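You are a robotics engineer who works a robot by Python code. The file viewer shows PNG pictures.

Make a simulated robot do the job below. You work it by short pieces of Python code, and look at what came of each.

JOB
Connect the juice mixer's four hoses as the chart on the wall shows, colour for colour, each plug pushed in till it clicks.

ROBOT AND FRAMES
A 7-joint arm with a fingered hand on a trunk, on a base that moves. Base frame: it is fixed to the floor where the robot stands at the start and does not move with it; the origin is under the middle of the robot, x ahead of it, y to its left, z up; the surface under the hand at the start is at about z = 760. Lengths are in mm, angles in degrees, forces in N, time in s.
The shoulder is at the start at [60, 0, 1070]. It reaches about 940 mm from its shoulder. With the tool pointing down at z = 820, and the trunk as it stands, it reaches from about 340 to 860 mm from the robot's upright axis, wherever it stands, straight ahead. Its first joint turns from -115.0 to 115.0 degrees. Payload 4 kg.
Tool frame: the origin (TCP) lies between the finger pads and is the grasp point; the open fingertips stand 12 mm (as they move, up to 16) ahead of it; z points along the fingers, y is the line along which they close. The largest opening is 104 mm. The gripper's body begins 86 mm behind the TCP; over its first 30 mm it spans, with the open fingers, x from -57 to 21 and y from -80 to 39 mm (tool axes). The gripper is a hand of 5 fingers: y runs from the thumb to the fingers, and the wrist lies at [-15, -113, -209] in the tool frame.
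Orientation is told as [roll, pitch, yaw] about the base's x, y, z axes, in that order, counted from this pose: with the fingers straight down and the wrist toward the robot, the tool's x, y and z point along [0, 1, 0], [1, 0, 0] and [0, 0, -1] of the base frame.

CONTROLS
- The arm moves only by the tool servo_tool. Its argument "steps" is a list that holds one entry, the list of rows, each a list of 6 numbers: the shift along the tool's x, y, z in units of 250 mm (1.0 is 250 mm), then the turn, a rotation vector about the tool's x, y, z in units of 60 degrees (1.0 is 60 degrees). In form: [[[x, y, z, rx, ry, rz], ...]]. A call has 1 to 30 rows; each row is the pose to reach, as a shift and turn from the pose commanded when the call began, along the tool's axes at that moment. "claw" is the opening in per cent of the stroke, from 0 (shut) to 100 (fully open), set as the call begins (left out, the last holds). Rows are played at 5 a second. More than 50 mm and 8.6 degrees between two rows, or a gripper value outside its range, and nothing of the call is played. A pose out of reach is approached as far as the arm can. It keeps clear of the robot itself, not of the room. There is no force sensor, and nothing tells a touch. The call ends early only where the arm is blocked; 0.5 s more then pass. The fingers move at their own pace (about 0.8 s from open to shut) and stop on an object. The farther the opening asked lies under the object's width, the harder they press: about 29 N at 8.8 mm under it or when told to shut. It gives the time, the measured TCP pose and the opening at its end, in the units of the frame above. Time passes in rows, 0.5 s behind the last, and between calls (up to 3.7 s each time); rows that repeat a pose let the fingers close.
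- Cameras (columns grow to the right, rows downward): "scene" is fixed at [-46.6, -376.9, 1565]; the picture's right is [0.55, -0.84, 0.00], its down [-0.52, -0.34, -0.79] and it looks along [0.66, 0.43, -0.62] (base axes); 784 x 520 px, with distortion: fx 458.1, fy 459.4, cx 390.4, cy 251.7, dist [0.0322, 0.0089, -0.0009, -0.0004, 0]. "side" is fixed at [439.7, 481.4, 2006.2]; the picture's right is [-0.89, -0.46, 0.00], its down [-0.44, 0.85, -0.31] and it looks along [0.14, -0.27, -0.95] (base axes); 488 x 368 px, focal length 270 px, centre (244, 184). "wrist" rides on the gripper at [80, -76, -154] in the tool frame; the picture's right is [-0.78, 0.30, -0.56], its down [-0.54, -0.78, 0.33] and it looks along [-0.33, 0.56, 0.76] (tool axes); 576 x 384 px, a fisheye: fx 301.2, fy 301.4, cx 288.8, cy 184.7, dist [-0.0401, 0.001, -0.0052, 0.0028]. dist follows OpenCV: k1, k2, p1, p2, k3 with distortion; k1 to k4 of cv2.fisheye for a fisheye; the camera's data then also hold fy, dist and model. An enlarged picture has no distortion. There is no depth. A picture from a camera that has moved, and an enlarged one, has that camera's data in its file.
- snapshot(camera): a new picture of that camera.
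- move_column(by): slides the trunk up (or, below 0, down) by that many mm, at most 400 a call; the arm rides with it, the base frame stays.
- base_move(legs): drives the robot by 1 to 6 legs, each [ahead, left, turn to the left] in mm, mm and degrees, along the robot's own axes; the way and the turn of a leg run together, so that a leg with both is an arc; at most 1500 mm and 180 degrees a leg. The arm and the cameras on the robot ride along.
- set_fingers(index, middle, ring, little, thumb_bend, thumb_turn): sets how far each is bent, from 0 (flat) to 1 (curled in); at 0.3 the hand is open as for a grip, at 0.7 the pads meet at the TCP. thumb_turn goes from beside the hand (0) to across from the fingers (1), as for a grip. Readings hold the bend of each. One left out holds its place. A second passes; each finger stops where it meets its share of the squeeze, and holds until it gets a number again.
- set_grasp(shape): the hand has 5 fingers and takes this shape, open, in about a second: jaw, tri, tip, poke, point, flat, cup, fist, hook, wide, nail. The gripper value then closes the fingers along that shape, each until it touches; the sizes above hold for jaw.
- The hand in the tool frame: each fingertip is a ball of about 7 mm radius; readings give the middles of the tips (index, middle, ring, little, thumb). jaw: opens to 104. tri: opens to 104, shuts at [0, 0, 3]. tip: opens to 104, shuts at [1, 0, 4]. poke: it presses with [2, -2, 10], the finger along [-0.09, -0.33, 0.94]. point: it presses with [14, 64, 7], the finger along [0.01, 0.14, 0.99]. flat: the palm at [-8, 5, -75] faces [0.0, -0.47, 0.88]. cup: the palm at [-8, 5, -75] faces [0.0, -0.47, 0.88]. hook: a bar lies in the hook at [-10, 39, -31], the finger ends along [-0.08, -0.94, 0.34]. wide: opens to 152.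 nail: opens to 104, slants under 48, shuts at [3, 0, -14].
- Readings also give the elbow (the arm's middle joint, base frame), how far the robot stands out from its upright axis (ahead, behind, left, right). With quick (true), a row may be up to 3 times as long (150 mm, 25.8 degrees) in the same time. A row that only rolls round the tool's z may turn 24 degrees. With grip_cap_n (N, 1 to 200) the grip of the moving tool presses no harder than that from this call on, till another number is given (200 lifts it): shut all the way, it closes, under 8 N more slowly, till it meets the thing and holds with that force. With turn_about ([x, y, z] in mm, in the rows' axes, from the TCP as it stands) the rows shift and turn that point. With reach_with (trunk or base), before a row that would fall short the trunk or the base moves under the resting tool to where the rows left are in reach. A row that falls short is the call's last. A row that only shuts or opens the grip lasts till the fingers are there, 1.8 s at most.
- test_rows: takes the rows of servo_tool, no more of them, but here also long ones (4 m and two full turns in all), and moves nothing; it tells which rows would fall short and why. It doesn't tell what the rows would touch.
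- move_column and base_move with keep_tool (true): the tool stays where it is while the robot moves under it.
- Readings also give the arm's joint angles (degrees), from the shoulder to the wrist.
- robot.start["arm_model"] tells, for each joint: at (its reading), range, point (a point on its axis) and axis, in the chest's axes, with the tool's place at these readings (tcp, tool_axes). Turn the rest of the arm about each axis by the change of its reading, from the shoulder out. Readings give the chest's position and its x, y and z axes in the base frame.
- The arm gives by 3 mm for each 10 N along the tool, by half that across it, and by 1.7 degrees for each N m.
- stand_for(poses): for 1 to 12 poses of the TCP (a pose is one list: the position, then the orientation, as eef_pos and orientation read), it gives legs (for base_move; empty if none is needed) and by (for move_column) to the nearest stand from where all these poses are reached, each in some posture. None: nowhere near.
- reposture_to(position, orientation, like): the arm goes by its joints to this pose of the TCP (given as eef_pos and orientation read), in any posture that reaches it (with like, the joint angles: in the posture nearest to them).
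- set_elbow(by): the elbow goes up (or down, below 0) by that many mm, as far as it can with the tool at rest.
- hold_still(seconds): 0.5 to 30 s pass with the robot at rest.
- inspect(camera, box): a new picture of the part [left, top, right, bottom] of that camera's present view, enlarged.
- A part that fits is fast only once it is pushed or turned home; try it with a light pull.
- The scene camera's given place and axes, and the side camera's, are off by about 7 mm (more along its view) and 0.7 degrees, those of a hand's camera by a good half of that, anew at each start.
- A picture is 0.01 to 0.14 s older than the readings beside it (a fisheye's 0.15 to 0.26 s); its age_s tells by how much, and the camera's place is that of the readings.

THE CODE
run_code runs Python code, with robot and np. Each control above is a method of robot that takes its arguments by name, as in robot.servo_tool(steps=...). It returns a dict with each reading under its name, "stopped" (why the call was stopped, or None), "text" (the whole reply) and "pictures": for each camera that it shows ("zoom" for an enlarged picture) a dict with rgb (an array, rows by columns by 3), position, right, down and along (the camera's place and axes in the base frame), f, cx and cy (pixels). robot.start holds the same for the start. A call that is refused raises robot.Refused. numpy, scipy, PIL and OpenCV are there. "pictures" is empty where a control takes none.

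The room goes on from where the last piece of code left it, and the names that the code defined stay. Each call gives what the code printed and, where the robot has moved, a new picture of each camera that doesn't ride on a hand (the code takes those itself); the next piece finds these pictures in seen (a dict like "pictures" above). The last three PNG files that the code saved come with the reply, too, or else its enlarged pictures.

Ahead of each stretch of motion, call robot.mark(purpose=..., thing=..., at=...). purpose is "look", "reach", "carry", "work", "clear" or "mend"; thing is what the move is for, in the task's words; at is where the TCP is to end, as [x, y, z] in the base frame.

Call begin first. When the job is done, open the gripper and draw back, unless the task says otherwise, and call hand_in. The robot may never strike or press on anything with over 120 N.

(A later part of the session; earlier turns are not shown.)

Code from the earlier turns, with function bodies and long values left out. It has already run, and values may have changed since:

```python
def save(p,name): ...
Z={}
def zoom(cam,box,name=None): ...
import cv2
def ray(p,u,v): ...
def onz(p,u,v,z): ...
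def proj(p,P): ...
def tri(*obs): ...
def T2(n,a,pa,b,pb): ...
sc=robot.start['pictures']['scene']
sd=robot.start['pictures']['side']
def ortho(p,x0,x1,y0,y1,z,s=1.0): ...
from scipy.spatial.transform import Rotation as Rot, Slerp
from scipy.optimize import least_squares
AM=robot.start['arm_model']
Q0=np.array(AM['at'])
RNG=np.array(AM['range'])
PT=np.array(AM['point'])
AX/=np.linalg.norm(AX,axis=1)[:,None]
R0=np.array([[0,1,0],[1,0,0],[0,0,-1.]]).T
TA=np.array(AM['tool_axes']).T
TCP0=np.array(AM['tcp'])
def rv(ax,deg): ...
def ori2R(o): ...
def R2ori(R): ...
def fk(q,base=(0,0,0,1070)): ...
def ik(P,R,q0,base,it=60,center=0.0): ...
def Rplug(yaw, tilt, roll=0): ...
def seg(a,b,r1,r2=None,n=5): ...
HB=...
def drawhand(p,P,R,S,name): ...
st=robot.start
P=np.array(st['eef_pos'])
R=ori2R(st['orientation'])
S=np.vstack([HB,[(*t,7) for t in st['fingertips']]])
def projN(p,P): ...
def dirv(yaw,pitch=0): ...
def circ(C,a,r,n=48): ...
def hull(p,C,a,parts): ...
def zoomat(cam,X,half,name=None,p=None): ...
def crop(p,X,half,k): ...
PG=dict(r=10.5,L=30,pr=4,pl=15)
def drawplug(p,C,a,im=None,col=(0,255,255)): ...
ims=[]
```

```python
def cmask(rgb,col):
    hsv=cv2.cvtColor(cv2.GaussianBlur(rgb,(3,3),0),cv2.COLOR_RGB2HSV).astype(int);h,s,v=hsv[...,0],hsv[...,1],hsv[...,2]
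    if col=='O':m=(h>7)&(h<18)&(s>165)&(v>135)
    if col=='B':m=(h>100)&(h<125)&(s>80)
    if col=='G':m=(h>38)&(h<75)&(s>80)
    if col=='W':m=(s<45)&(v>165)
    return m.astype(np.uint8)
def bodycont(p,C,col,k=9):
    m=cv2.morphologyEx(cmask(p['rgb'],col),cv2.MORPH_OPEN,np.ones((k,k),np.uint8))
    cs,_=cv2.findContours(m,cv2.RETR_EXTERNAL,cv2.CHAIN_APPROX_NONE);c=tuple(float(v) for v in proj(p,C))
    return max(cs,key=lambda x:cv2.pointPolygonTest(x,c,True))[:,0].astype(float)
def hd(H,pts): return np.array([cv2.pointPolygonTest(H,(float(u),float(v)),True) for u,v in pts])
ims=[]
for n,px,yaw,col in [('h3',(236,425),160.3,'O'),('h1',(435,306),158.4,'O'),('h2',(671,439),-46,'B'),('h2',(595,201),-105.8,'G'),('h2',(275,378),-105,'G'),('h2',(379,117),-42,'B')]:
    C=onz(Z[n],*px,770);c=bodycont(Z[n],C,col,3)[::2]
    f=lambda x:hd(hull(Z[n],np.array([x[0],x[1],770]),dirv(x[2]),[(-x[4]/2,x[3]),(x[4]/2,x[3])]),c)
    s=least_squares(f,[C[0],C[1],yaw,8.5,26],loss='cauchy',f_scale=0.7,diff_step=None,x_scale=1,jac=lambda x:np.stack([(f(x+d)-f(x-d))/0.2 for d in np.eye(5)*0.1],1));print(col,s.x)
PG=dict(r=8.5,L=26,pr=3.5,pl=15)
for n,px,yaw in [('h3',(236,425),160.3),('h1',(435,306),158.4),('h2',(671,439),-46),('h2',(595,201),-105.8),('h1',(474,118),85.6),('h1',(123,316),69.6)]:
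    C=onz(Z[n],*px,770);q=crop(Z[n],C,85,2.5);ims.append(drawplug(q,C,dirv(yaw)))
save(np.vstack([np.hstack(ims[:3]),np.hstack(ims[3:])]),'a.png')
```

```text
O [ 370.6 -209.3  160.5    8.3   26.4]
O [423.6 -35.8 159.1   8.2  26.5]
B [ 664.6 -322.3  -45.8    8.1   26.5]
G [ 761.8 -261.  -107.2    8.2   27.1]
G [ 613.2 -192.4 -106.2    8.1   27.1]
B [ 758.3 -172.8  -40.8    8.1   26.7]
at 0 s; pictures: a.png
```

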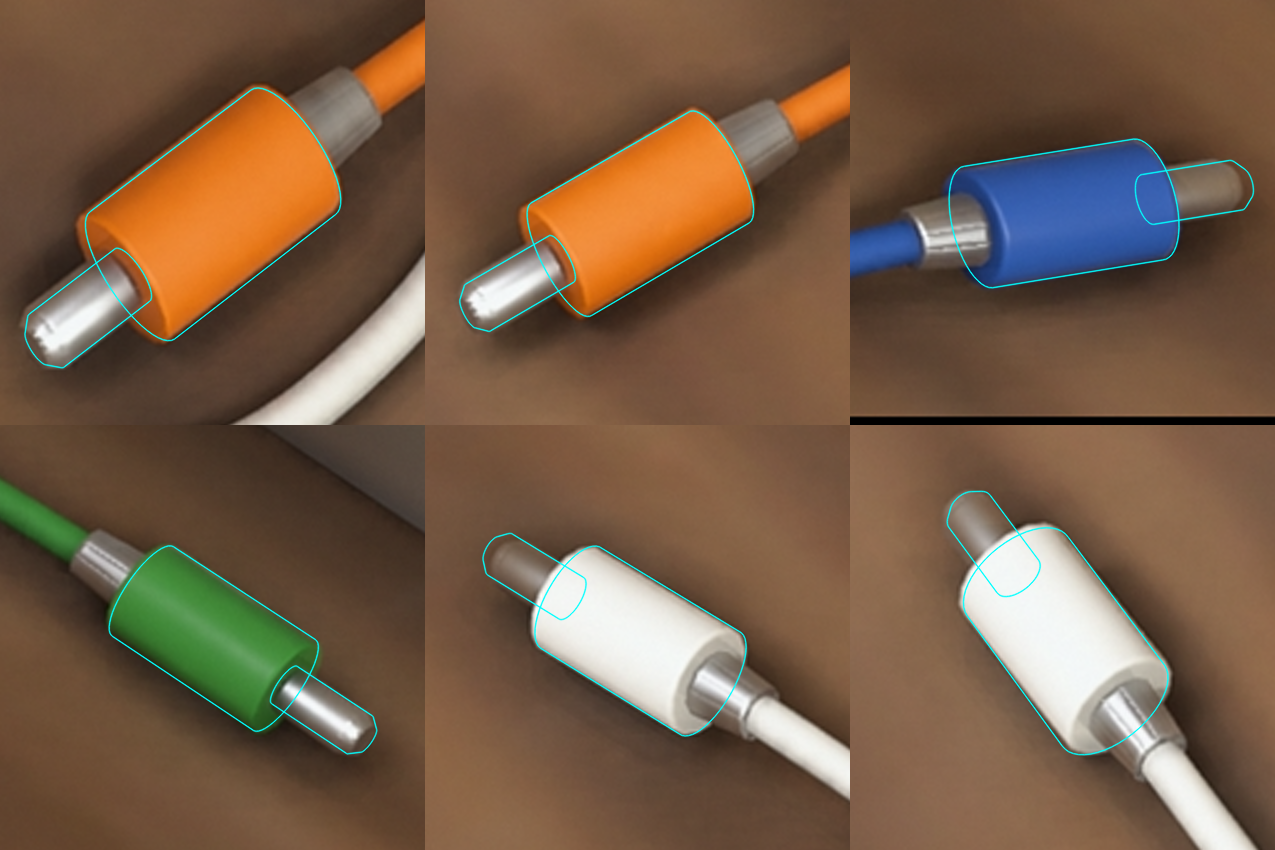

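```python
PG=dict(r=8.4,L=27,pr=3.6,pl=14)
UU=dirv(-17.5);VV=dirv(72.5)
def uv(P): return np.array([P[0]*UU[0]+P[1]*UU[1],P[0]*VV[0]+P[1]*VV[1]])
def xy(u,v,z=0): return u*UU+v*VV+np.array([0,0,z])
pts=np.array([onz(Z['fil'],*q,862)[:2] for q in [(382,192),(395,214),(425,229),(470,235),(520,230),(560,213),(576,198)]])
s=least_squares(lambda x:np.linalg.norm(pts-x[:2],axis=1)-x[2],[930,460,50]);print(s.x,uv(s.x))
print('pipe',onz(Z['fil'],222,75,869),onz(Z['sfil'],150,287,869))
def overlay(p,polys,name=None,col=(0,255,255)):
    im=p['rgb'].copy()
    for Pp in polys: cv2.polylines(im,[(projN(p,Pp)*16).astype(np.int32)],True,col,1,cv2.LINE_AA,4)
    if name:save(im,name)
    return im
c=s.x
overlay(Z['sfil'],[circ([c[0],c[1],z],[0,0,1.],c[2]-3) for z in (862,950,1020)]+[circ([951,637,z],[0,0,1.],9) for z in (869,950,1000,1050)],'a.png')
zoom('side',[0,150,220,368],'left');zoom('scene',[230,0,430,200],'back')
print([uv(onz(sd,*q,760)) for q in [(157,360),(66,247),(262,77),(360,149)]])
```

```text
[943.7 467.2  47.9] [759.5 729.4]
pipe [953.  642.1 869. ] [952.6 636.9 869. ]
[array([ 283. , 1077.3]), array([ 916. , 1082.7]), array([ 924.9, -205.9]), array([ 271.7, -237.4])]
at 0 s; pictures: a.png, left.png, back.png
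```

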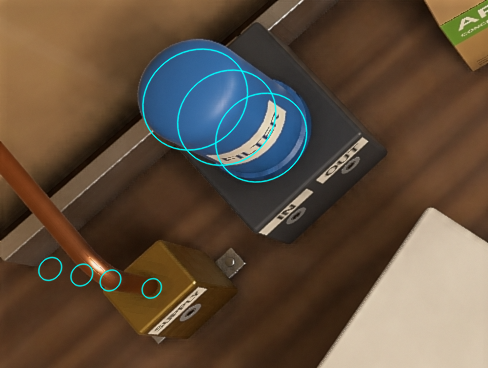

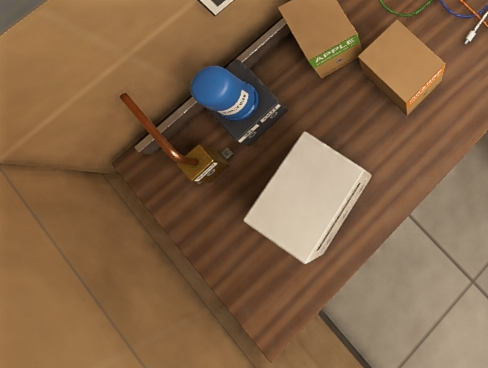

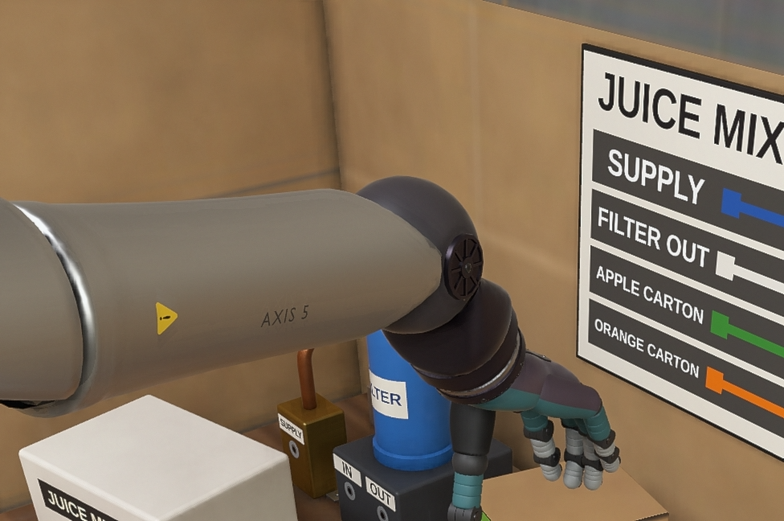

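```python
def boxfr(FR,FL,depth,top,bot=700):
    FR=np.array(FR,float);FL=np.array(FL,float);l=FL-FR;w=np.linalg.norm(l);l/=w;n=np.array([l[1],-l[0]])
    c=(FR+FL)/2+n*depth/2
    return (np.array([c[0],c[1],(top+bot)/2]),np.array([[n[0],l[0],0],[n[1],l[1],0],[0,0,1]]),np.array([depth/2,w/2,(top-bot)/2]))
BOX={'mixer':boxfr((566,464),(583,692),166,961),'orange':boxfr((516,150),(557,281),168,931),'apple':boxfr((749,182),(821,298),168,931),
'filter':boxfr((852,418),(894,550),168,863),'supply':boxfr((912,613),(932,678),62,870),
'table':boxfr(xy(255,-240)[:2],xy(255,1080)[:2],680,760,720),'wall':boxfr(xy(925,-900)[:2],xy(925,1400)[:2],100,2500,0),
'lwall':boxfr(xy(-900,1090)[:2],xy(-900,1190)[:2],2000,2500,0),'rail':boxfr(xy(862,-130)[:2],xy(862,990)[:2],25,815)}
CYL={'cyl':(945,467,49,1055),'pipe':(953,640,11,990)}
def sdist(X):
    out={}
    for k,(c,R,h) in BOX.items():
        d=np.abs((X-c)@R)-h;out[k]=np.linalg.norm(np.maximum(d,0),axis=1)+np.minimum(d.max(1),0)
    for k,(x,y,r,t) in CYL.items():
        d=np.stack([np.hypot(X[:,0]-x,X[:,1]-y)-r,X[:,2]-t],1);out[k]=np.linalg.norm(np.maximum(d,0),axis=1)+np.minimum(d.max(1),0)
    return out
def fingers(op):
    h=op/2+7;s=[]
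    for x0,x1 in [(14,6),(-9,-11)]:
        s+=seg((x0,25,-85),((x0+x1)/2,34+op*.27,-45),11,10,4)+seg(((x0+x1)/2,34+op*.27,-45),(x1,h+11,-18),10,9,3)+[(x1,h,4,7)]
    s+=seg((2,-45,-60),(1,-h-12,-22),13,10,3)+[(0,-h,3,7)]
    s+=[(-32,28,-55,13),(-48,25,-60,12),(-30,10,-35,12),(-46,10,-42,12)]
    return np.array(s)
def clear(P,R,op=17,q=None,base=None,skip=(),tips=False,n=3):
    S=np.vstack([HB,fingers(op)]);S=S if tips else S[S[:,2]<0]
    X=P+S[:,:3]@R.T;r=S[:,3]
    if q is not None:
        pts=fk(q,base)[2];A=np.array(seg(pts[3],pts[5],58,42,10)+seg(pts[1],pts[3],62,60,6));X=np.vstack([X,A[:,:3]]);r=np.r_[r,A[:,3]]
    o={k:round(float((d-r).min())) for k,d in sdist(X).items() if k not in skip}
    return sorted(o.items(),key=lambda kv:kv[1])[:n]
SOCK={'supply':([923,647,821],-17.5),'in':([884,520,821],-17.5),'out':([862,451,821],-17.5),'water':([580,647,821],-4.3),'morange':([575,577,821],-4.3),'mapple':([570,507,821],-4.3),'corange':([536,218,821],-17.4),'capple':([786,240,821],-31.6)}
for k,(S,yaw) in SOCK.items():
    for t,ro in [(15,0),(15,15),(15,30),(20,0),(20,20)]:
        R=Rplug(yaw,t,ro);print(k,t,ro,clear(np.array(S)-dirv(yaw)*14,R,30,n=2),clear(np.array(S)-dirv(yaw)*40,R,17,n=2))
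```

```text
supply 15 0 [('supply', 4), ('pipe', 36)] [('supply', 30), ('lwall', 41)]
supply 15 15 [('supply', 4), ('pipe', 12)] [('pipe', 21), ('supply', 30)]
supply 15 30 [('supply', 4), ('pipe', 8)] [('pipe', 17), ('supply', 30)]
supply 20 0 [('supply', 5), ('pipe', 37)] [('supply', 31), ('lwall', 41)]
supply 20 20 [('supply', 5), ('pipe', 13)] [('pipe', 28), ('supply', 31)]
in 15 0 [('filter', 4), ('pipe', 22)] [('mixer', 26), ('filter', 30)]
in 15 15 [('filter', 4), ('cyl', 12)] [('mixer', 22), ('filter', 30)]
in 15 30 [('cyl', -19), ('filter', 4)] [('cyl', 7), ('mixer', 18)]
in 20 0 [('filter', 6), ('pipe', 26)] [('mixer', 20), ('filter', 32)]
in 20 20 [('filter', 6), ('cyl', 11)] [('mixer', 12), ('filter', 32)]
out 15 0 [('cyl', -5), ('filter', 4)] [('mixer', 10), ('cyl', 17)]
out 15 15 [('cyl', -20), ('filter', 4)] [('mixer', 5), ('cyl', 6)]
out 15 30 [('filter', 5), ('cyl', 6)] [('mixer', 2), ('cyl', 25)]
out 20 0 [('filter', 6), ('cyl', 8)] [('mixer', 3), ('cyl', 31)]
out 20 20 [('cyl', 0), ('filter', 6)] [('mixer', -5), ('cyl', 24)]
water 15 0 [('mixer', 4), ('table', 67)] [('mixer', 30), ('table', 67)]
water 15 15 [('mixer', 4), ('table', 58)] [('mixer', 30), ('table', 59)]
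water 15 30 [('mixer', 4), ('table', 48)] [('mixer', 30), ('table', 51)]
water 20 0 [('mixer', 5), ('table', 65)] [('mixer', 31), ('table', 65)]
water 20 20 [('mixer', 5), ('table', 53)] [('mixer', 31), ('table', 55)]
morange 15 0 [('mixer', 3), ('table', 67)] [('mixer', 18), ('table', 67)]
morange 15 15 [('mixer', 3), ('table', 58)] [('mixer', 29), ('table', 59)]
morange 15 30 [('mixer', 3), ('table', 48)] [('mixer', 29), ('table', 51)]
morange 20 0 [('mixer', 5), ('table', 65)] [('mixer', 24), ('table', 65)]
morange 20 20 [('mixer', 5), ('table', 53)] [('mixer', 31), ('table', 55)]
mapple 15 0 [('mixer', 3), ('table', 67)] [('mixer', 18), ('table', 67)]
mapple 15 15 [('mixer', 3), ('table', 58)] [('mixer', 29), ('table', 59)]
mapple 15 30 [('mixer', 3), ('table', 48)] [('mixer', 29), ('table', 51)]
mapple 20 0 [('mixer', 5), ('table', 65)] [('mixer', 24), ('table', 65)]
mapple 20 20 [('mixer', 5), ('table', 53)] [('mixer', 31), ('table', 55)]
corange 15 0 [('orange', 5), ('table', 67)] [('orange', 31), ('table', 67)]
corange 15 15 [('orange', 5), ('table', 58)] [('orange', 31), ('table', 59)]
corange 15 30 [('orange', 5), ('table', 48)] [('orange', 31), ('table', 51)]
corange 20 0 [('orange', 7), ('table', 65)] [('orange', 33), ('table', 65)]
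corange 20 20 [('orange', 7), ('table', 53)] [('orange', 33), ('table', 55)]
capple 15 0 [('apple', 3), ('orange', 4)] [('orange', -3), ('apple', 29)]
capple 15 15 [('orange', -14), ('apple', 3)] [('orange', -12), ('apple', 29)]
capple 15 30 [('orange', -20), ('apple', 3)] [('orange', -25), ('apple', 29)]
capple 20 0 [('orange', 3), ('apple', 5)] [('orange', -2), ('mixer', 31)]
capple 20 20 [('orange', -17), ('apple', 5)] [('orange', -16), ('apple', 31)]
at 0 s; pictures: none, as the robot has not moved
```

```python
for k in ['out','capple']:
  S,yaw=SOCK[k]
  for t in (15,18):
    for ro in ([-30,-20,-10,30,40,50] if k=='out' else [-30,-20,-10]):
        R=Rplug(yaw,t,ro);print(k,t,ro,clear(np.array(S)-dirv(yaw)*14,R,30,n=3),clear(np.array(S)-dirv(yaw)*36,R,17,n=2))
PICK={'W1':([498,-2,769],85.6),'W2':([362,49,769],69.6),'O1':([423.6,-36,769],159),'O2':([371,-209,769],160.5),'B1':([760,-174,769],-41),'B2':([666,-323,769],-46),'G1':([614,-193,769],-106),'G2':([763,-262,769],-107)}
def margin(q): return np.minimum(q-RNG[:,0],RNG[:,1]-q)
def track(poses,q,base,n=8):
    p,R,_,_=fk(q,base)
    for P1,R1 in poses:
        sl=Slerp([0,1],Rot.from_matrix([R,R1]))
        for s in np.linspace(0,1,n+1)[1:]:
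            q,e=ik(p+(P1-p)*s,sl(s).as_matrix(),q,base,it=20,center=0.1)
        p,R=P1,R1
    return q,e
for k,(P,yaw) in PICK.items():
    for b in [(0,0,0,1070),(*xy(80,0)[:2],-17.5,1070),(*xy(150,100)[:2],-17.5,1200),(*xy(80,300)[:2],-17.5,1070),(*xy(200,300)[:2],-17.5,1200)]:
        y=yaw if yaw<200 else yaw-360
        mid=(np.array(P)+[0,0,150],Rplug((y+90)/2,15))
        q,e=track([mid,(np.array(P,float),Rplug(y,15))],Q0,b,5)
        print(k,np.round(uv(b)),b[3],q.round(),round(e),clear(np.array(P)+[0,0,4],Rplug(y,15),40,q,b,skip=('table',),n=1))
```

```text
out 15 -30 [('filter', 4), ('pipe', 14), ('cyl', 34)] [('pipe', 21), ('mixer', 23)]
out 15 -20 [('filter', 4), ('cyl', 34), ('pipe', 37)] [('mixer', 20), ('filter', 26)]
out 15 -10 [('filter', 4), ('cyl', 18), ('mixer', 38)] [('mixer', 17), ('filter', 26)]
out 15 30 [('filter', 5), ('cyl', 6), ('mixer', 26)] [('mixer', 6), ('cyl', 22)]
out 15 40 [('filter', 5), ('mixer', 21), ('cyl', 34)] [('mixer', -1), ('filter', 26)]
out 15 50 [('filter', 4), ('mixer', 25), ('table', 36)] [('mixer', 6), ('filter', 26)]
out 18 -30 [('filter', 5), ('pipe', 15), ('cyl', 35)] [('mixer', 18), ('pipe', 26)]
out 18 -20 [('filter', 5), ('cyl', 35), ('mixer', 37)] [('mixer', 16), ('filter', 27)]
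out 18 -10 [('filter', 5), ('cyl', 24), ('mixer', 34)] [('mixer', 13), ('filter', 27)]
out 18 30 [('filter', 6), ('cyl', 13), ('mixer', 19)] [('mixer', -2), ('filter', 27)]
out 18 40 [('filter', 6), ('mixer', 13), ('cyl', 39)] [('mixer', -8), ('filter', 27)]
out 18 50 [('filter', 5), ('mixer', 17), ('table', 36)] [('mixer', -2), ('filter', 27)]
capple 15 -30 [('apple', 3), ('orange', 23), ('filter', 34)] [('orange', 19), ('mixer', 22)]
capple 15 -20 [('apple', 3), ('orange', 16), ('mixer', 37)] [('orange', 12), ('mixer', 17)]
capple 15 -10 [('apple', 3), ('orange', 11), ('mixer', 42)] [('orange', 3), ('mixer', 23)]
capple 18 -30 [('apple', 4), ('orange', 22), ('mixer', 34)] [('mixer', 13), ('orange', 19)]
capple 18 -20 [('apple', 4), ('orange', 14), ('mixer', 27)] [('mixer', 6), ('orange', 12)]
capple 18 -10 [('apple', 4), ('orange', 9), ('mixer', 31)] [('orange', 4), ('mixer', 12)]
W1 [0. 0.] 1070 [ -16.   52.  -30.  121.  135.   43. -118.] 0 [('orange', 125)]
W1 [80. -0.] 1070 [ -55.   58.  -42.  135.  146.   56. -113.] 0 [('orange', 125)]
W1 [150. 100.] 1200 [ -26.   87.  -26.  131.  156.   82. -140.] 0 [('orange', 125)]
W1 [ 80. 300.] 1070 [  43.   48.   -3.  118.   86.   40. -134.] 0 [('orange', 125)]
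W1 [200. 300.] 1200 [  38.   76.  -22.  118.  107.   64. -165.] 0 [('orange', 125)]
W2 [0. 0.] 1070 [-112.  -18. -110.  152.   49.  -75.  -29.] 411 [('orange', 154)]
W2 [80. -0.] 1070 [-16.  61.  27. 152.  27. -77.  12.] 19 [('orange', 154)]
W2 [150. 100.] 1200 [ -36.  -18. -139.  152.  -17.  -20.  -90.] 548 [('orange', 154)]
W2 [ 80. 300.] 1070 [  38.   52.  -31.  139.  105.   64. -157.] 0 [('orange', 154)]
W2 [200. 300.] 1200 [  42.   99.  -41.  127.  118.   97. -172.] 12 [('orange', 154)]
O1 [0. 0.] 1070 [  31.   53.   10.  103.   39.   48. -120.] 0 [('orange', 152)]
O1 [80. -0.] 1070 [  17.   48.   14.  119.   45.   38. -129.] 0 [('orange', 152)]
O1 [150. 100.] 1200 [  48.   75.   21.  115.    8.   24. -126.] 0 [('orange', 152)]
O1 [ 80. 300.] 1070 [  55.   57.   15.   94.    8.   65. -130.] 0 [('orange', 152)]
O1 [200. 300.] 1200 [  72.   74.   18.   99.  -11.   48. -131.] 0 [('orange', 152)]
O2 [0. 0.] 1070 [  51.   57.    8.   91.   23.   63. -126.] 0 [('orange', 332)]
O2 [80. -0.] 1070 [  42.   52.   14.  108.   18.   53. -129.] 0 [('orange', 332)]
O2 [150. 100.] 1200 [  64.   74.   19.   96.   -7.   49. -129.] 0 [('orange', 332)]
O2 [ 80. 300.] 1070 [  64.   73.   17.   56.   -4.   90. -134.] 0 [('orange', 265)]
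O2 [200. 300.] 1200 [  75.   83.   17.   63.  -13.   76. -142.] 0 [('orange', 266)]
B1 [0. 0.] 1070 [ 12. 106. -47.   2.   9. 112. 136.] 261 [('wall', 58)]
B1 [80. -0.] 1070 [-32.  86. -48.  40.  13.  77. 132.] 0 [('wall', 58)]
B1 [150. 100.] 1200 [-38.  99. -60.  60.  36.  56. 122.] 0 [('wall', 58)]
B1 [ 80. 300.] 1070 [-12.  88. -63.  49.  28.  58. 105.] 0 [('orange', 43)]
B1 [200. 300.] 1200 [-26. 106. -71.  73.  62.  43.  90.] 0 [('wall', 58)]
B2 [0. 0.] 1070 [  4.  92. -60.  29.  23.  76. 122.] 0 [('wall', 98)]
B2 [80. -0.] 1070 [-29.  83. -58.  63.  23.  60. 118.] 0 [('wall', 98)]
B2 [150. 100.] 1200 [-28. 106. -71.  70.  58.  49. 100.] 0 [('wall', 98)]
B2 [ 80. 300.] 1070 [  6.  91. -67.  41.  34.  56.  96.] 0 [('orange', 76)]
B2 [200. 300.] 1200 [ 42.  83.  19.  65.  93. -51. -27.] 0 [('wall', 98)]
G1 [0. 0.] 1070 [ 14. 100. -49.   2.  37. 115. 172.] 71 [('wall', 129)]
G1 [80. -0.] 1070 [-29.  86. -60.  52.  44. 101. 168.] 0 [('wall', 128)]
G1 [150. 100.] 1200 [-26.  98. -58.  64.  50.  83. 157.] 0 [('wall', 128)]
G1 [ 80. 300.] 1070 [  4.  90. -60.  36.  32.  96. 150.] 0 [('orange', 81)]
G1 [200. 300.] 1200 [ -6. 100. -61.  64.  45.  73. 141.] 0 [('orange', 114)]
G2 [0. 0.] 1070 [ 28. 123. -24.   2.  15. 115. 172.] 473 [('wall', -35)]
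G2 [80. -0.] 1070 [  6. 115. -27.   2.  19. 115. 172.] 306 [('wall', -35)]
G2 [150. 100.] 1200 [ 16. 118. -46.   2.  33. 115. 172.] 241 [('wall', -35)]
G2 [ 80. 300.] 1070 [ 34. 117. -42.   2.  15. 115. 172.] 427 [('wall', -35)]
G2 [200. 300.] 1200 [ 34. 116. -61.   2.  35. 115. 172.] 277 [('wall', -35)]
at 0 s; pictures: none, as the robot has not moved
```

```python
ROLL={'supply':3,'in':5,'out':-15,'water':10,'morange':15,'mapple':15,'corange':10,'capple':-27}
def best_ik(P,R,b,seeds=None):
    out=[]
    az=np.degrees(np.arctan2(P[1]-b[1],P[0]-b[0]))-b[2]
    for q3,q5,q6 in [(0,0,50),(0,60,60),(0,-60,60),(0,0,-40)]:
        for q7 in (-100,0,100):
            q,e=ik(P,R,[-az,60,q3,80,q5,q6,q7],b,it=50,center=0.1)
            if e<1: out.append((abs(q[2])+abs(q[4])*0.3+max(0,25-margin(q).min())*10,q))
    return min(out,key=lambda x:x[0])[1] if out else None
for b in [(*xy(80,380)[:2],-17.5,1070),(*xy(80,480)[:2],-17.5,1070),(*xy(80,620)[:2],-17.5,1070)]:
    print('stand',uv(b),b[3])
    for k,(S,yaw) in SOCK.items():
        R=Rplug(yaw,15,ROLL[k]);P=np.array(S)-dirv(yaw)*14;q=best_ik(P,R,b)
        print('  ',k,None if q is None else (q.round(),clear(P,R,17,q,b,n=2)))
    for k in ['O1','O2','B1','B2','G1']:
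        P,yaw=PICK[k];P=np.array(P,float);R=Rplug(yaw,15);q=best_ik(P,R,b)
        print('  ',k,None if q is None else (q.round(),clear(P,R,17,q,b,skip=('table',),n=1)))
```

```text
stand [ 80. 380.] 1070
   supply None
   in (array([-47.,  76.,  -3.,  34., -28.,  86., 148.]), [('filter', 4), ('cyl', 29)])
   out (array([-55.,  83., -33.,  35., -13.,  92., 137.]), [('filter', 4), ('mixer', 9)])
   water (array([-57.,  51.,  26.,  92., 134., -71.,   8.]), [('mixer', 4), ('table', 62)])
   morange (array([-49.,  43.,  26., 109., 131., -58.,  11.]), [('mixer', 3), ('table', 59)])
   mapple (array([-42.,  38.,  24., 120., 127., -51.,  10.]), [('mixer', 3), ('table', 59)])
   corange (array([ -4.,  29.,  13., 141.,  98., -37.,  10.]), [('orange', 5), ('table', 62)])
   capple (array([-44.,  74., -27.,  63., -29.,  84., 146.]), [('mixer', -3), ('apple', 3)])
   O1 (array([  50.,   61.,    0.,   80.,   16.,   76., -140.]), [('orange', 158)])
   O2 (array([  59.,   86.,   -4.,   25.,   12.,  108., -144.]), [('orange', 209)])
   B1 (array([ 17.,  79.,   1.,  41., -47.,  61., 126.]), [('wall', 58)])
   B2 (array([ 30.,  91.,  -8.,  15., -33.,  63., 107.]), [('wall', 98)])
   G1 (array([ 26.,  93.,  -5.,  12., -24., 103., 157.]), [('orange', 83)])
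stand [ 80. 480.] 1070
   supply (array([-48.,  89.,  -1.,  10., -31.,  99., 143.]), [('supply', 4), ('pipe', 33)])
   in (array([-49.,  65., -19.,  62., -17.,  67., 143.]), [('filter', 4), ('cyl', 29)])
   out (array([-50.,  70., -23.,  62., -27.,  76., 143.]), [('filter', 4), ('mixer', 27)])
   water (array([-51.,  42.,  25., 112., 131., -61.,  13.]), [('mixer', 4), ('table', 62)])
   morange (array([-42.,  35.,  24., 126., 125., -48.,  14.]), [('mixer', 3), ('table', 59)])
   mapple (array([-91.,  36., -41., 135.,  -5.,  22., 143.]), [('mixer', 3), ('table', 59)])
   corange (array([  3.,  28.,  -6., 142.,  75., -24.,  12.]), [('orange', 5), ('table', 62)])
   capple (array([-17.,  66.,   6.,  75., 117., -87., -20.]), [('apple', 3), ('mixer', 13)])
   O1 (array([  56.,   71.,   -0.,   57.,   12.,   90., -142.]), [('orange', 158)])
   O2 None
   B1 (array([ 23.,  89.,  -9.,  19., -33.,  63., 109.]), [('orange', 44)])
   B2 None
   G1 None
stand [ 80. 620.] 1070
   supply (array([-49.,  65., -19.,  62., -18.,  68., 143.]), [('supply', 4), ('pipe', 33)])
   in (array([-41.,  55., -21.,  83., -23.,  50., 139.]), [('filter', 4), ('cyl', 29)])
   out (array([-43.,  62., -26.,  82., -36.,  58., 145.]), [('filter', 4), ('cyl', 29)])
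   water (array([-62.,  30.,   0., 136., 132., -38.,   9.]), [('mixer', 4), ('table', 62)])
   morange (array([ -32.,   26.,   13.,  146.,  -74.,   33., -161.]), [('mixer', 3), ('table', 59)])
   mapple (array([ -25.,   24.,    0.,  151.,  -95.,   25., -157.]), [('mixer', 3), ('table', 59)])
   corange (array([ 36.,  31.,  -2., 132.,  53., -16.,   4.]), [('orange', 5), ('table', 62)])
   capple (array([ -3.,  62.,   5.,  83., 106., -76., -20.]), [('apple', 3), ('mixer', 18)])
   O1 None
   O2 None
   B1 None
   B2 None
   G1 None
at 0 s; pictures: none, as the robot has not moved
```

```python
w0=robot.snapshot(camera='wrist')['pictures']['wrist']
zoomat('wrist',[470,-15,769],48,'w0a',w0)
zoomat('wrist',[362,49,769],48,'w0b',w0)
zoomat('wrist',[760,-174,769],48,'w0c',w0)
zoomat('wrist',[870,480,821],48,'w0d',w0)
zoom('wrist',[40,10,280,250],'w0e')
print({a:b for a,b in Z['w0a'].items() if a!='rgb'})
ims=[]
for n,ks in [('w0a',['W1','O1']),('w0b',['W2']),('w0c',['B1'])]:
    im=None
    for k in ks: im=drawplug(Z[n],PICK[k][0],dirv(PICK[k][1]),im)
    ims.append(im)
ims.append(overlay(Z['w0d'],[circ(SOCK[k][0],dirv(SOCK[k][1]),10) for k in ('in','out')]))
save(np.vstack([np.hstack(ims[:2]),np.hstack(ims[2:])]),'a.png')
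```

```text
{'position': array([ 462.8,  111.4, 1289.6]), 'right': array([ 0.3, -0.8,  0.6]), 'down': array([-0.8, -0.5, -0.3]), 'along': array([ 0.6, -0.3, -0.8]), 'f': 1219.9, 'cx': 852.2, 'cy': -396.7, 'age_s': 0.216}
at 0 s; pictures: w0d.png, w0e.png, a.png
```

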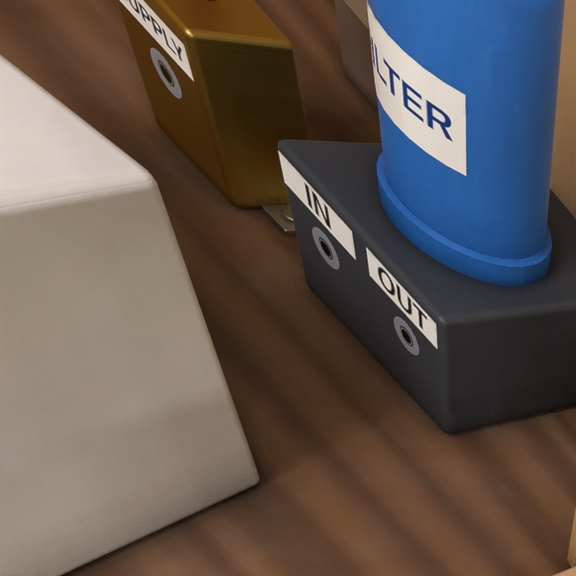

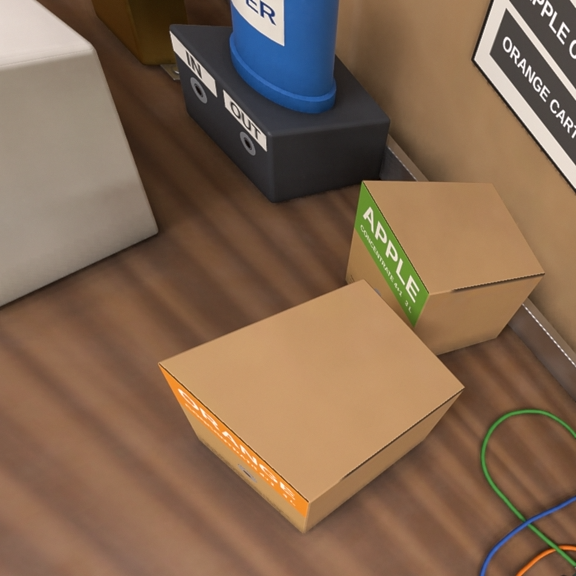

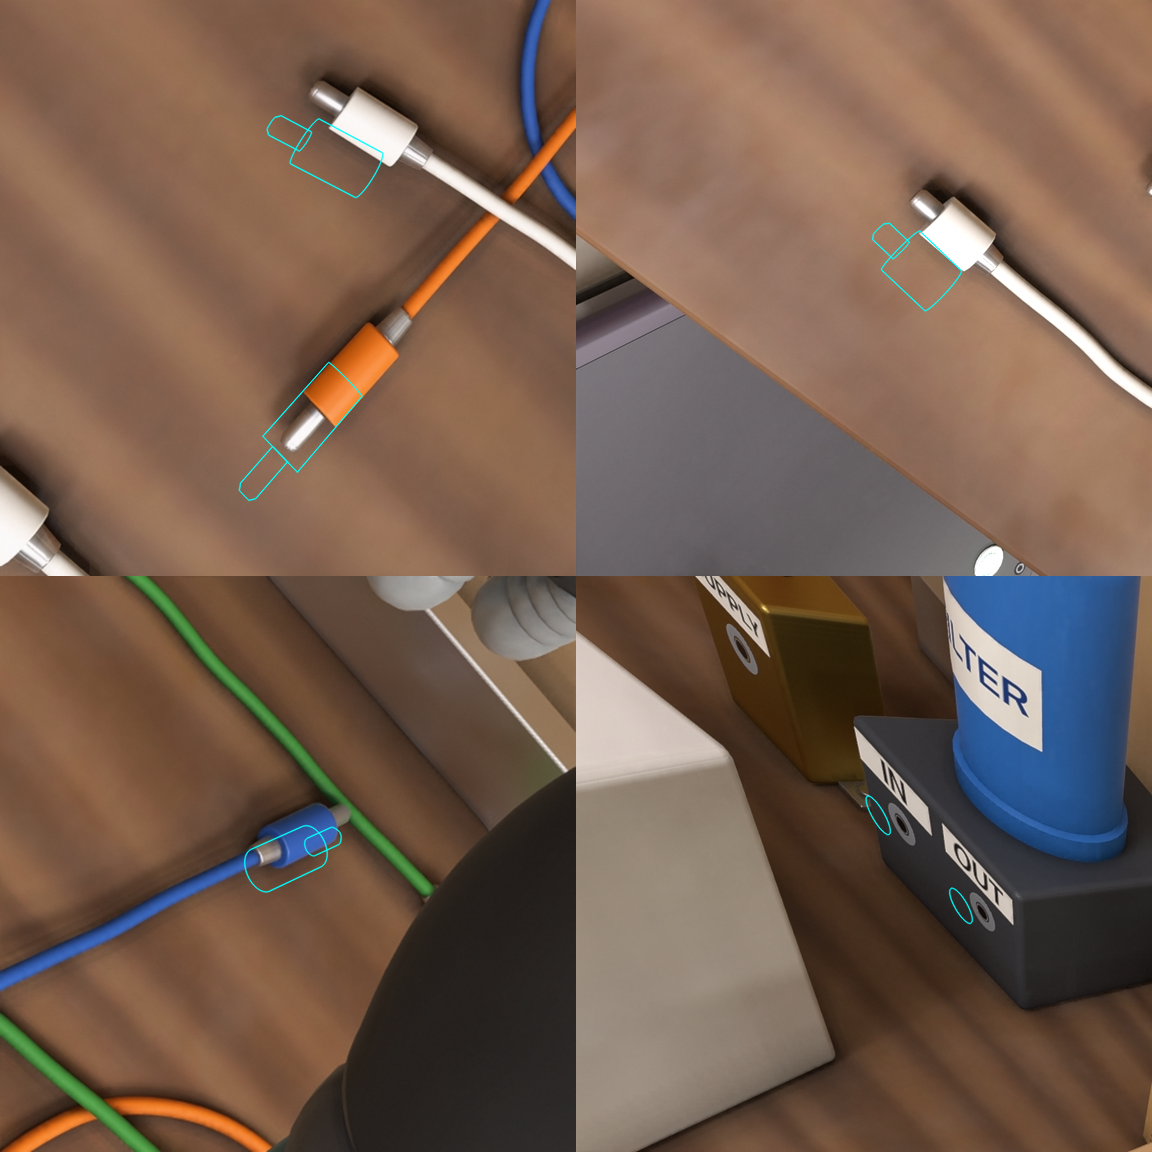

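```python
def camname(p):
    if np.allclose(p['position'],[-46.6,-376.9,1565],atol=1):return 'scene'
    if np.allclose(p['position'],[439.7,481.4,2006.2],atol=1):return 'side'
    return 'wrist'
CAL={k:np.zeros(6) for k in ('scene','side','wrist')}
def corr(p,cal=None):
    if p.get('corr'): return p
    d=(CAL if cal is None else cal)[camname(p)]
    A=np.stack([p['right'],p['down'],p['along']],1);U,_,Vt=np.linalg.svd(A);A=U@Vt
    q=dict(p);q['position']=p['position']+A@d[:3];A=A@Rot.from_rotvec(np.radians(d[3:])).as_matrix()
    q['right'],q['down'],q['along']=A.T;q['corr']=True
    return q
OBS=[]   # (point name, picture name, u, v, sigma px)
def ob(pt,*lst,s=1.5):
    for n,(u,v) in zip(lst[::2],lst[1::2]): OBS.append((pt,n,u,v,s))
ob('supply','fil',(184,182),'sfil',(190,313),'w0d',(166,73))
ob('in','fil',(321,285),'sfil',(295,215),'w0d',(326,248))
ob('out','fil',(402,345),'sfil',(350,165),'w0d',(406,335))
ob('mapple','mix',(366,381),'smix',(352,170));ob('morange','mix',(276,329),'smix',(316,234))
ob('corange','car',(206,377),'scar',(399,298),'w0e',(247,473))
ob('orFL','car',(133,190),'scar',(353,319),'w0e',(160,364));ob('orFR','car',(255,299),'scar',(451,223),'w0e',(309,503))
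ob('orBR','car',(477,190),'scar',(330,113),'w0e',(464,388));ob('orBL','scar',(232,206),'w0e',(362,280))
ob('apFR','car',(437,98),'scar',(229,148),'w0e',(428,294));ob('apBR','car',(652,45),'scar',(151,18),'w0e',(545,274))
ob('apFL','scar',(108,215),'w0e',(362,181));ob('apBL','scar',(33,81),'w0e',(492,184))
ob('W1','h1',(474,118),'shoses',(254,259),'w0a',(373,127));ob('W2','h1',(123,316),'shoses',(315,320),'w0b',(381,234))
ob('O1','h1',(435,306),'shoses',(303,261),'w0a',(351,374));ob('O2','h3',(236,425),'shoses',(369,193))
ob('B1','h2',(379,117),'shoses',(163,118),'w0c',(298,259));ob('B2','h2',(671,439),'shoses',(245,76));ob('G2','h2',(595,201),'shoses',(184,80))
KNOWN={}  # name: (position, sigma mm)
ZGRP=[['W1','W2','O1','O2','B1','B2','G2'],['supply','in','out','mapple','morange','water','corange','capple']]
PTS={}
def bundle(show=True,pose_sig=(0.6,0.1)):
    names=sorted({o[0] for o in OBS});X0=[]
    for n in names:
        o=[(corr(Z[p]),u,v) for m,p,u,v,s in OBS if m==n]
        X0.append(KNOWN[n][0] if n in KNOWN else (tri(*o)[0] if len(o)>1 else onz(*o[0],821)))
    key=lambda p:tuple(np.round(Z[p]['position'],1))
    wp=sorted({key(o[1]) for o in OBS if camname(Z[o[1]])=='wrist'});nw=len(wp);N=len(names)
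    pics=sorted({o[1] for o in OBS})
    sig=np.array([4,4,7,.4,.4,.4]*2+[2.5,2.5,4,.25,.25,.25])
    def f(x,det=False):
        cal=dict(scene=x[:6],side=x[6:12],wrist=x[12:18]);X=dict(zip(names,x[18:18+3*N].reshape(-1,3)));W=x[18+3*N:].reshape(-1,6)
        cp={}
        for p in pics:
            c=cal
            if camname(Z[p])=='wrist':c=dict(wrist=cal['wrist']+W[wp.index(key(p))])
            cp[p]=corr(Z[p],c)
        r=[(projN(cp[p],X[m])-(u,v))/s for m,p,u,v,s in OBS]
        if det:return r
        r=list(np.ravel(r))+list(x[:18]/sig)+list((W/np.repeat(pose_sig,3)).ravel())
        for n,(K,s) in KNOWN.items():
            if n in X:r+=list((X[n]-K)/s)
        for g in ZGRP:
            z=np.array([X[n][2] for n in g if n in X]);r+=list((z-z.mean())/0.6)
        return np.array(r)
    x0=np.r_[CAL['scene'],CAL['side'],CAL['wrist'],np.ravel(X0),np.zeros(6*nw)]
    s=least_squares(f,x0,loss='soft_l1',f_scale=2,x_scale='jac')
    for i,k in enumerate(('scene','side','wrist')):CAL[k]=s.x[6*i:6*i+6]
    PTS.update(zip(names,s.x[18:18+3*N].reshape(-1,3)))
    cov=np.linalg.inv(s.jac.T@s.jac);sd_=np.sqrt(np.diag(cov))
    if show:
        with np.printoptions(precision=2):
            for k in CAL:print(k,CAL[k])
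        for i,n in enumerate(names):
            if show is True or n in show:print(n,PTS[n],'+-',sd_[18+3*i:21+3*i])
        print('big',[(o[0],o[1],(r*o[4]).round(1).tolist()) for o,r in zip(OBS,f(s.x,True)) if np.linalg.norm(r)>2])
bundle()
S=np.array([(*t,7) for t in st['fingertips']]);P=np.array(st['eef_pos']);R=ori2R(st['orientation'])
zoomat('scene',P+[0,0,0],50,'t0a');zoomat('wrist',P+[0,0,0],110,'t0w');zoomat('side',P,40,'t0s')
for n in ('t0a','t0w','t0s'): drawhand(corr(Z[n]),P,R,S,n+'_.png')
```

```text
scene [ 4.33  2.44  0.28  0.1   0.25 -0.28]
side [-1.49 -3.15  3.8  -0.01 -0.07  0.02]
wrist [-1.93 -0.43 -8.14 -0.3   0.15 -0.13]
B1 [ 769.  -179.9  766.2] +- [4.9 4.2 6. ]
B2 [ 674.8 -330.1  766.3] +- [4.7 4.8 6.1]
G2 [ 772.5 -268.6  766.4] +- [5.2 4.6 6.1]
O1 [430.5 -43.1 766.2] +- [3.5 3.3 6. ]
O2 [ 377.5 -216.9  766.2] +- [3.5 3.9 6.1]
W1 [505.7  -9.  766.6] +- [3.7 3.3 6. ]
W2 [368.4  43.9 766.1] +- [3.4 3.1 6. ]
apBL [969.6 207.  925.4] +- [6.3 3.7 6.1]
apBR [897.5  90.2 926.4] +- [5.5 3.6 5.4]
apFL [826.  295.3 926.4] +- [5.2 3.6 5.8]
apFR [754.9 178.6 926.4] +- [4.6 3.3 5.3]
corange [541.8 213.6 815.8] +- [3.8 3.1 6.1]
in [890.7 516.5 815.9] +- [5.9 4.5 6.2]
mapple [573.5 504.2 815.9] +- [4.2 4.2 6.1]
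morange [578.  575.2 816.1] +- [4.4 4.6 6.1]
orBL [722.6 230.4 923.9] +- [4.6 3.3 6. ]
orBR [682.5  97.9 925.9] +- [4.2 3.2 5.2]
orFL [562.6 277.4 926.2] +- [3.8 3.2 5.3]
orFR [522.4 146.7 925.1] +- [3.6 2.9 5.2]
out [869.3 448.  816. ] +- [5.7 4.2 6.2]
supply [930.8 643.9 815.9] +- [6.3 5.3 6.2]
big []
at 0 s; pictures: t0a_.png, t0w_.png, t0s_.png
```

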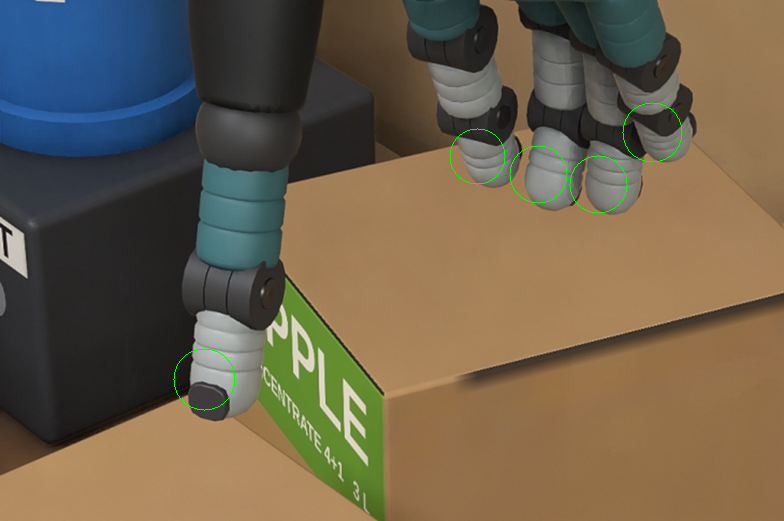

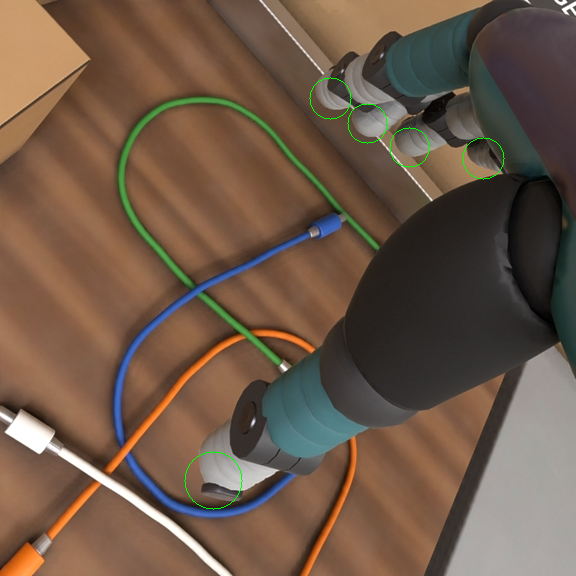

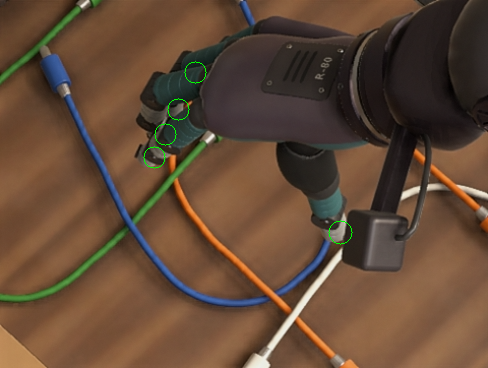

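```python
nomtips=np.array([[6,59,3],[-11,59,4],[-28,60,0],[-43,57,-19],[0,-60,2]])
for i,n in [(0,'f0i'),(1,'f0m'),(2,'f0r'),(4,'f0t')]: KNOWN[n]=(P+R@((nomtips[i]+np.array(st['fingertips'][i]))/2),1.2)
ob('f0i','t0a',(492,160),'t0w',(332,95),s=2.5);ob('f0m','t0a',(553,181),'t0w',(368,118),s=2.5);ob('f0r','t0a',(613,186),'t0w',(413,141),s=2.5);ob('f0t','t0a',(222,388),'t0w',(226,472),s=2.5)
bundle()
from scipy.interpolate import PchipInterpolator
G=dict(last=st,cmd=(np.array(st['eef_pos'],float),ori2R(st['orientation'])))
def meas(r=None):
    r=r or G['last'];return np.array(r['eef_pos'],float),ori2R(r['orientation'])
def curbase():
    r=G['last'];b=r['robot x, y, heading'];return (b[0],b[1],b[2],r['chest position'][2])
def rep(r):
    G['last']=r
    print('t',r['time'],'pos',r['eef_pos'],'ori',r['orientation'],'w',r['gripper_width'],'q',r['joint angles'],'base',r['robot x, y, heading'],r['chest position'][2],'stopped',r['stopped'])
    return r
def path(wps,step=40,ang=7,slow=8,start=None,fast0=False):
    """smooth path through poses, eased at both ends; returns a list of poses"""
    P0,Rs=start or G['cmd'];Ps=np.array([P0]+[w[0] for w in wps],float);Rl=[Rs]+[w[1] for w in wps]
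    da=[np.degrees(Rot.from_matrix(a.T@b).magnitude()) for a,b in zip(Rl[:-1],Rl[1:])]
    dl=np.maximum(np.linalg.norm(np.diff(Ps,axis=0),axis=1)/step,np.array(da)/ang)+1e-6
    s=np.r_[0,np.cumsum(dl)];ss=np.linspace(0,s[-1],600)
    Pd=PchipInterpolator(s,Ps)(ss) if len(wps)>1 else Ps[0]+np.outer(ss/s[-1],Ps[1]-Ps[0])
    Rd=Slerp(s,Rot.from_matrix(Rl))(np.clip(ss,0,s[-1]))
    c=np.r_[0,np.cumsum(np.maximum(np.linalg.norm(np.diff(Pd,axis=0),axis=1)/step,np.degrees((Rd[:-1].inv()*Rd[1:]).magnitude())/ang))]+ss*1e-6
    L=c[-1];v0=min(1,slow/step);sp=np.minimum(1,np.minimum(np.sqrt(0.35**2+0.6*c),np.sqrt(v0**2+0.45*(L-c))))
    t=np.r_[0,np.cumsum(np.diff(c)/((sp[1:]+sp[:-1])/2))];n=max(1,int(np.ceil(t[-1])))
    sk=np.interp(np.linspace(0,t[-1],n+1)[1:],t,ss)
    Rk=Slerp(s,Rot.from_matrix(Rl))(np.clip(sk,0,s[-1])).as_matrix()
    return [(np.array([np.interp(x,ss,Pd[:,i]) for i in range(3)]),Rk[j]) for j,x in enumerate(sk)]
def rows(poses,start=None):
    P0,Rs=start or G['cmd']
    return [[float(v) for v in np.r_[Rs.T@(p-P0)/250,np.degrees(Rot.from_matrix(Rs.T@R).as_rotvec())/60]] for p,R in poses]
def check(poses,op=17,skip=(),test=True,base=None,q=None,every=2):
    q=np.array(G['last']['joint angles']) if q is None else q;b=base or curbase();worst=('',999)
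    for i,(p,R) in enumerate(poses):
        q,e=ik(p,R,q,b,it=25,center=0.03);c=clear(p,R,op,q,b,skip=skip,n=1)[0]
        if c[1]<worst[1]:worst=(c[0],c[1],i)
        if i%every==0 or i==len(poses)-1:print(i,p.round(),q.round(),round(e),c)
    print(len(poses),'rows; worst',worst)
    if test: print(robot.test_rows(steps=[rows(poses[-30:] if len(poses)>30 else poses)])['text'])
    return q
def go(poses,**kw):
    for i in range(0,len(poses),30):
        part=poses[i:i+30];r=robot.servo_tool(steps=[rows(part)],**kw);G['cmd']=part[-1];rep(r)
        err=np.linalg.norm(meas()[0]-part[-1][0])
        if r['stopped'] or err>8:
            print('!!',err,r['text']);G['cmd']=meas();break
    return r
Cw=PTS['W1'];Rw=Rplug(85.6,15)
pp=path([(Cw+[0,0,55],Rw)]);check(pp,35)
```

```text
scene [ 1.58  1.15  0.7   0.11  0.2  -0.23]
side [-0.55 -2.73  3.97 -0.08  0.01  0.02]
wrist [ -3.06   0.73 -11.88  -0.28   0.14  -0.1 ]
B1 [ 764.4 -177.   770.2] +- [2.  1.8 2.4]
B2 [ 670.4 -326.6  770.3] +- [2.3 2.3 2.4]
G2 [ 767.7 -265.3  770.4] +- [2.6 2.1 2.4]
O1 [427.4 -40.7 770.3] +- [1.4 1.4 2.3]
O2 [ 374.6 -213.8  770.2] +- [1.7 1.9 2.4]
W1 [502.3  -6.6 770.7] +- [1.3 1.3 2.3]
W2 [365.6  46.  770.1] +- [1.5 1.4 2.4]
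apBL [964.3 208.3 928.9] +- [3.8 2.1 3.7]
apBR [892.7  91.9 929.7] +- [2.7 1.7 2.2]
apFL [821.5 296.3 929.8] +- [2.9 2.1 3.2]
apFR [750.7 180.  929.7] +- [2.1 1.6 2.2]
corange [538.3 214.9 820. ] +- [1.5 1.6 2.6]
f0i [ 595.6   38.2 1131.9] +- [0.9 0.8 0.8]
f0m [ 596.9   21.7 1131. ] +- [0.9 0.8 0.8]
f0r [ 596.9    4.6 1135. ] +- [0.9 0.8 0.8]
f0t [ 477.8   31.6 1133. ] +- [0.8 0.8 0.8]
in [885.7 516.5 820.2] +- [3.  3.2 2.7]
mapple [570.  504.5 820.2] +- [2.1 3.  2.6]
morange [574.5 575.2 820.4] +- [2.3 3.4 2.7]
orBL [718.6 231.6 927.1] +- [2.4 1.8 3.7]
orBR [678.6  99.6 929.3] +- [1.8 1.3 2.1]
orFL [559.1 278.5 929.8] +- [1.5 1.8 2.2]
orFR [519.  148.2 928.6] +- [1.3 1.3 2. ]
out [864.4 448.3 820.2] +- [2.8 2.8 2.6]
supply [925.7 643.5 820.2] +- [3.4 3.9 2.7]
big []
0 [ 535.   30. 1115.] [ -6.   4.  -4. 102.  -0.  37.   3.] 0 ('orange', 214)
2 [ 527.   21. 1045.] [ -2.   7.  -4. 111.   9.  25.  -6.] 0 ('orange', 160)
4 [518.  11. 966.] [ 11.  15.   7. 118.  32.  12. -29.] 0 ('orange', 122)
6 [509.   1. 889.] [ 43.  32.  40. 122.  46.  -6. -53.] 0 ('orange', 123)
8 [504.  -5. 838.] [ 52.  47.  48. 123.  36. -15. -54.] 0 ('table', 84)
9 [502.  -7. 826.] [ 53.  50.  48. 123.  34. -17. -54.] 0 ('table', 71)
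10 rows; worst ('table', 71, 9)
every row is in reach
fingertips at the last pose, as now bent (base frame): [[560.0, -6.0, 826.0], [560.0, -22.0, 820.0], [559.0, -39.0, 820.0], [555.0, -59.0, 834.0], [443.0, -3.0, 825.0]]
at 0 s; pictures: scene, side
```

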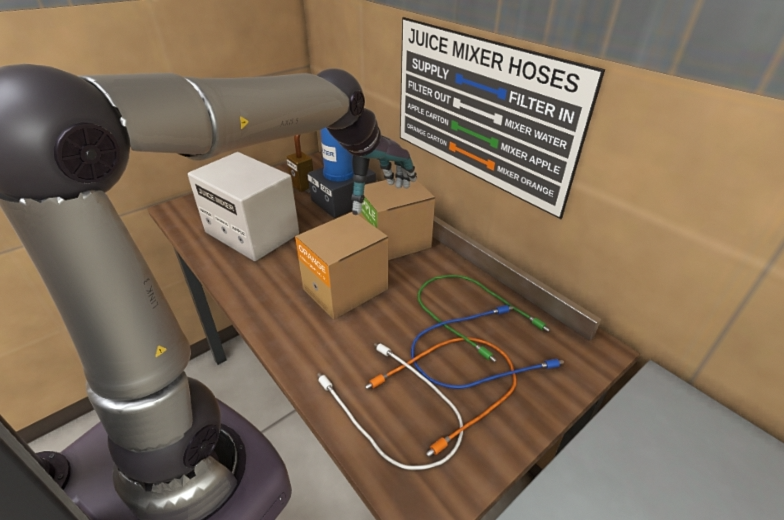

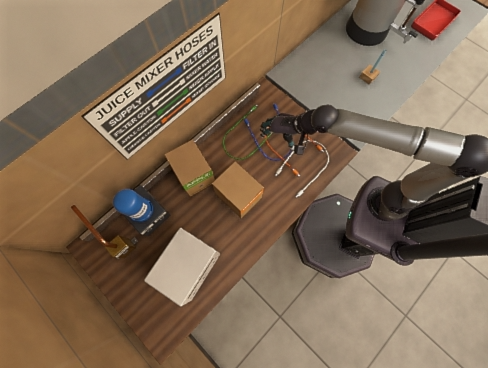

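```python
robot.mark(purpose='reach',thing='white hose plug',at=[float(v) for v in Cw+[0,0,3]])
r=rep(robot.set_grasp(shape='tri'));print(r['fingertips'],r['bend'])
r=go(path([(Cw+[0,0,40],Rw)]),claw=32);print(r['fingertips'],r['bend']);print(r['text'])
w=robot.snapshot(camera='wrist')['pictures']['wrist'];Z['w1']=w
zoomat('wrist',Cw+[0,0,15],70,'w1a',w);zoomat('scene',Cw+[0,0,45],65,'s1a');save(w,'w.png')
```

```text
t 0.9 pos [537.4, 32.5, 1135.5] ori [-0.1, 0.0, 0.0] w 102.0 q [-6.3, 3.6, -3.9, 98.4, -1.9, 41.0, 3.5] base [-0.1, 1.0, 0.0] 1070.0 stopped None
[[9.5, 58.3, 2.4], [-9.2, 59.4, 3.9], [-24.8, -7.4, -49.7], [-37.0, -7.9, -55.2], [0.6, -58.7, 2.5]] [0.31, 0.3, 0.92, 0.92, 0.3, 0.97]
t 4.2 pos [503.3, -9.0, 811.9] ori [15.0, 0.0, -4.6] w 34.3 q [50.7, 50.8, 44.9, 122.6, 25.3, -17.8, -45.1] base [-0.1, 1.0, 0.0] 1068.9 stopped None
[[9.6, 24.3, 3.6], [-8.9, 22.9, 3.7], [-25.1, -7.4, -54.4], [-36.9, -7.8, -63.0], [0.0, -23.5, 3.3]] [0.57, 0.58, 0.95, 0.96, 0.57, 1.0]
time: 4.2
eef_pos: [503.3, -9.0, 811.9]
orientation: [15.0, 0.0, -4.6]
gripper_width: 34.3
shape: tri
bend: [0.57, 0.58, 0.95, 0.96, 0.57, 1.0]
fingertips: [[9.6, 24.3, 3.6], [-8.9, 22.9, 3.7], [-25.1, -7.4, -54.4], [-36.9, -7.8, -63.0], [0.0, -23.5, 3.3]]
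joint angles: [50.7, 50.8, 44.9, 122.6, 25.3, -17.8, -45.1]
elbow: [233.4, -212.6, 1291.1]
joints allow a turn about the tool's z of: [350.0, -210.0]
trunk travel left (down, up): [-650.0, 340.0]
robot x, y, heading: [-0.1, 1.0, 0.0]
stands out: [563.0, 276.0, 276.0, 290.0]
chest position: [2.2, 0.0, 1068.9]
chest axes: [[1.0, 0.0, -0.0013], [0.0, 1.0, 0.0001], [0.0013, -0.0001, 1.0]]
at 4 s; pictures: scene, side, w1a.png, s1a.png, w.png
```

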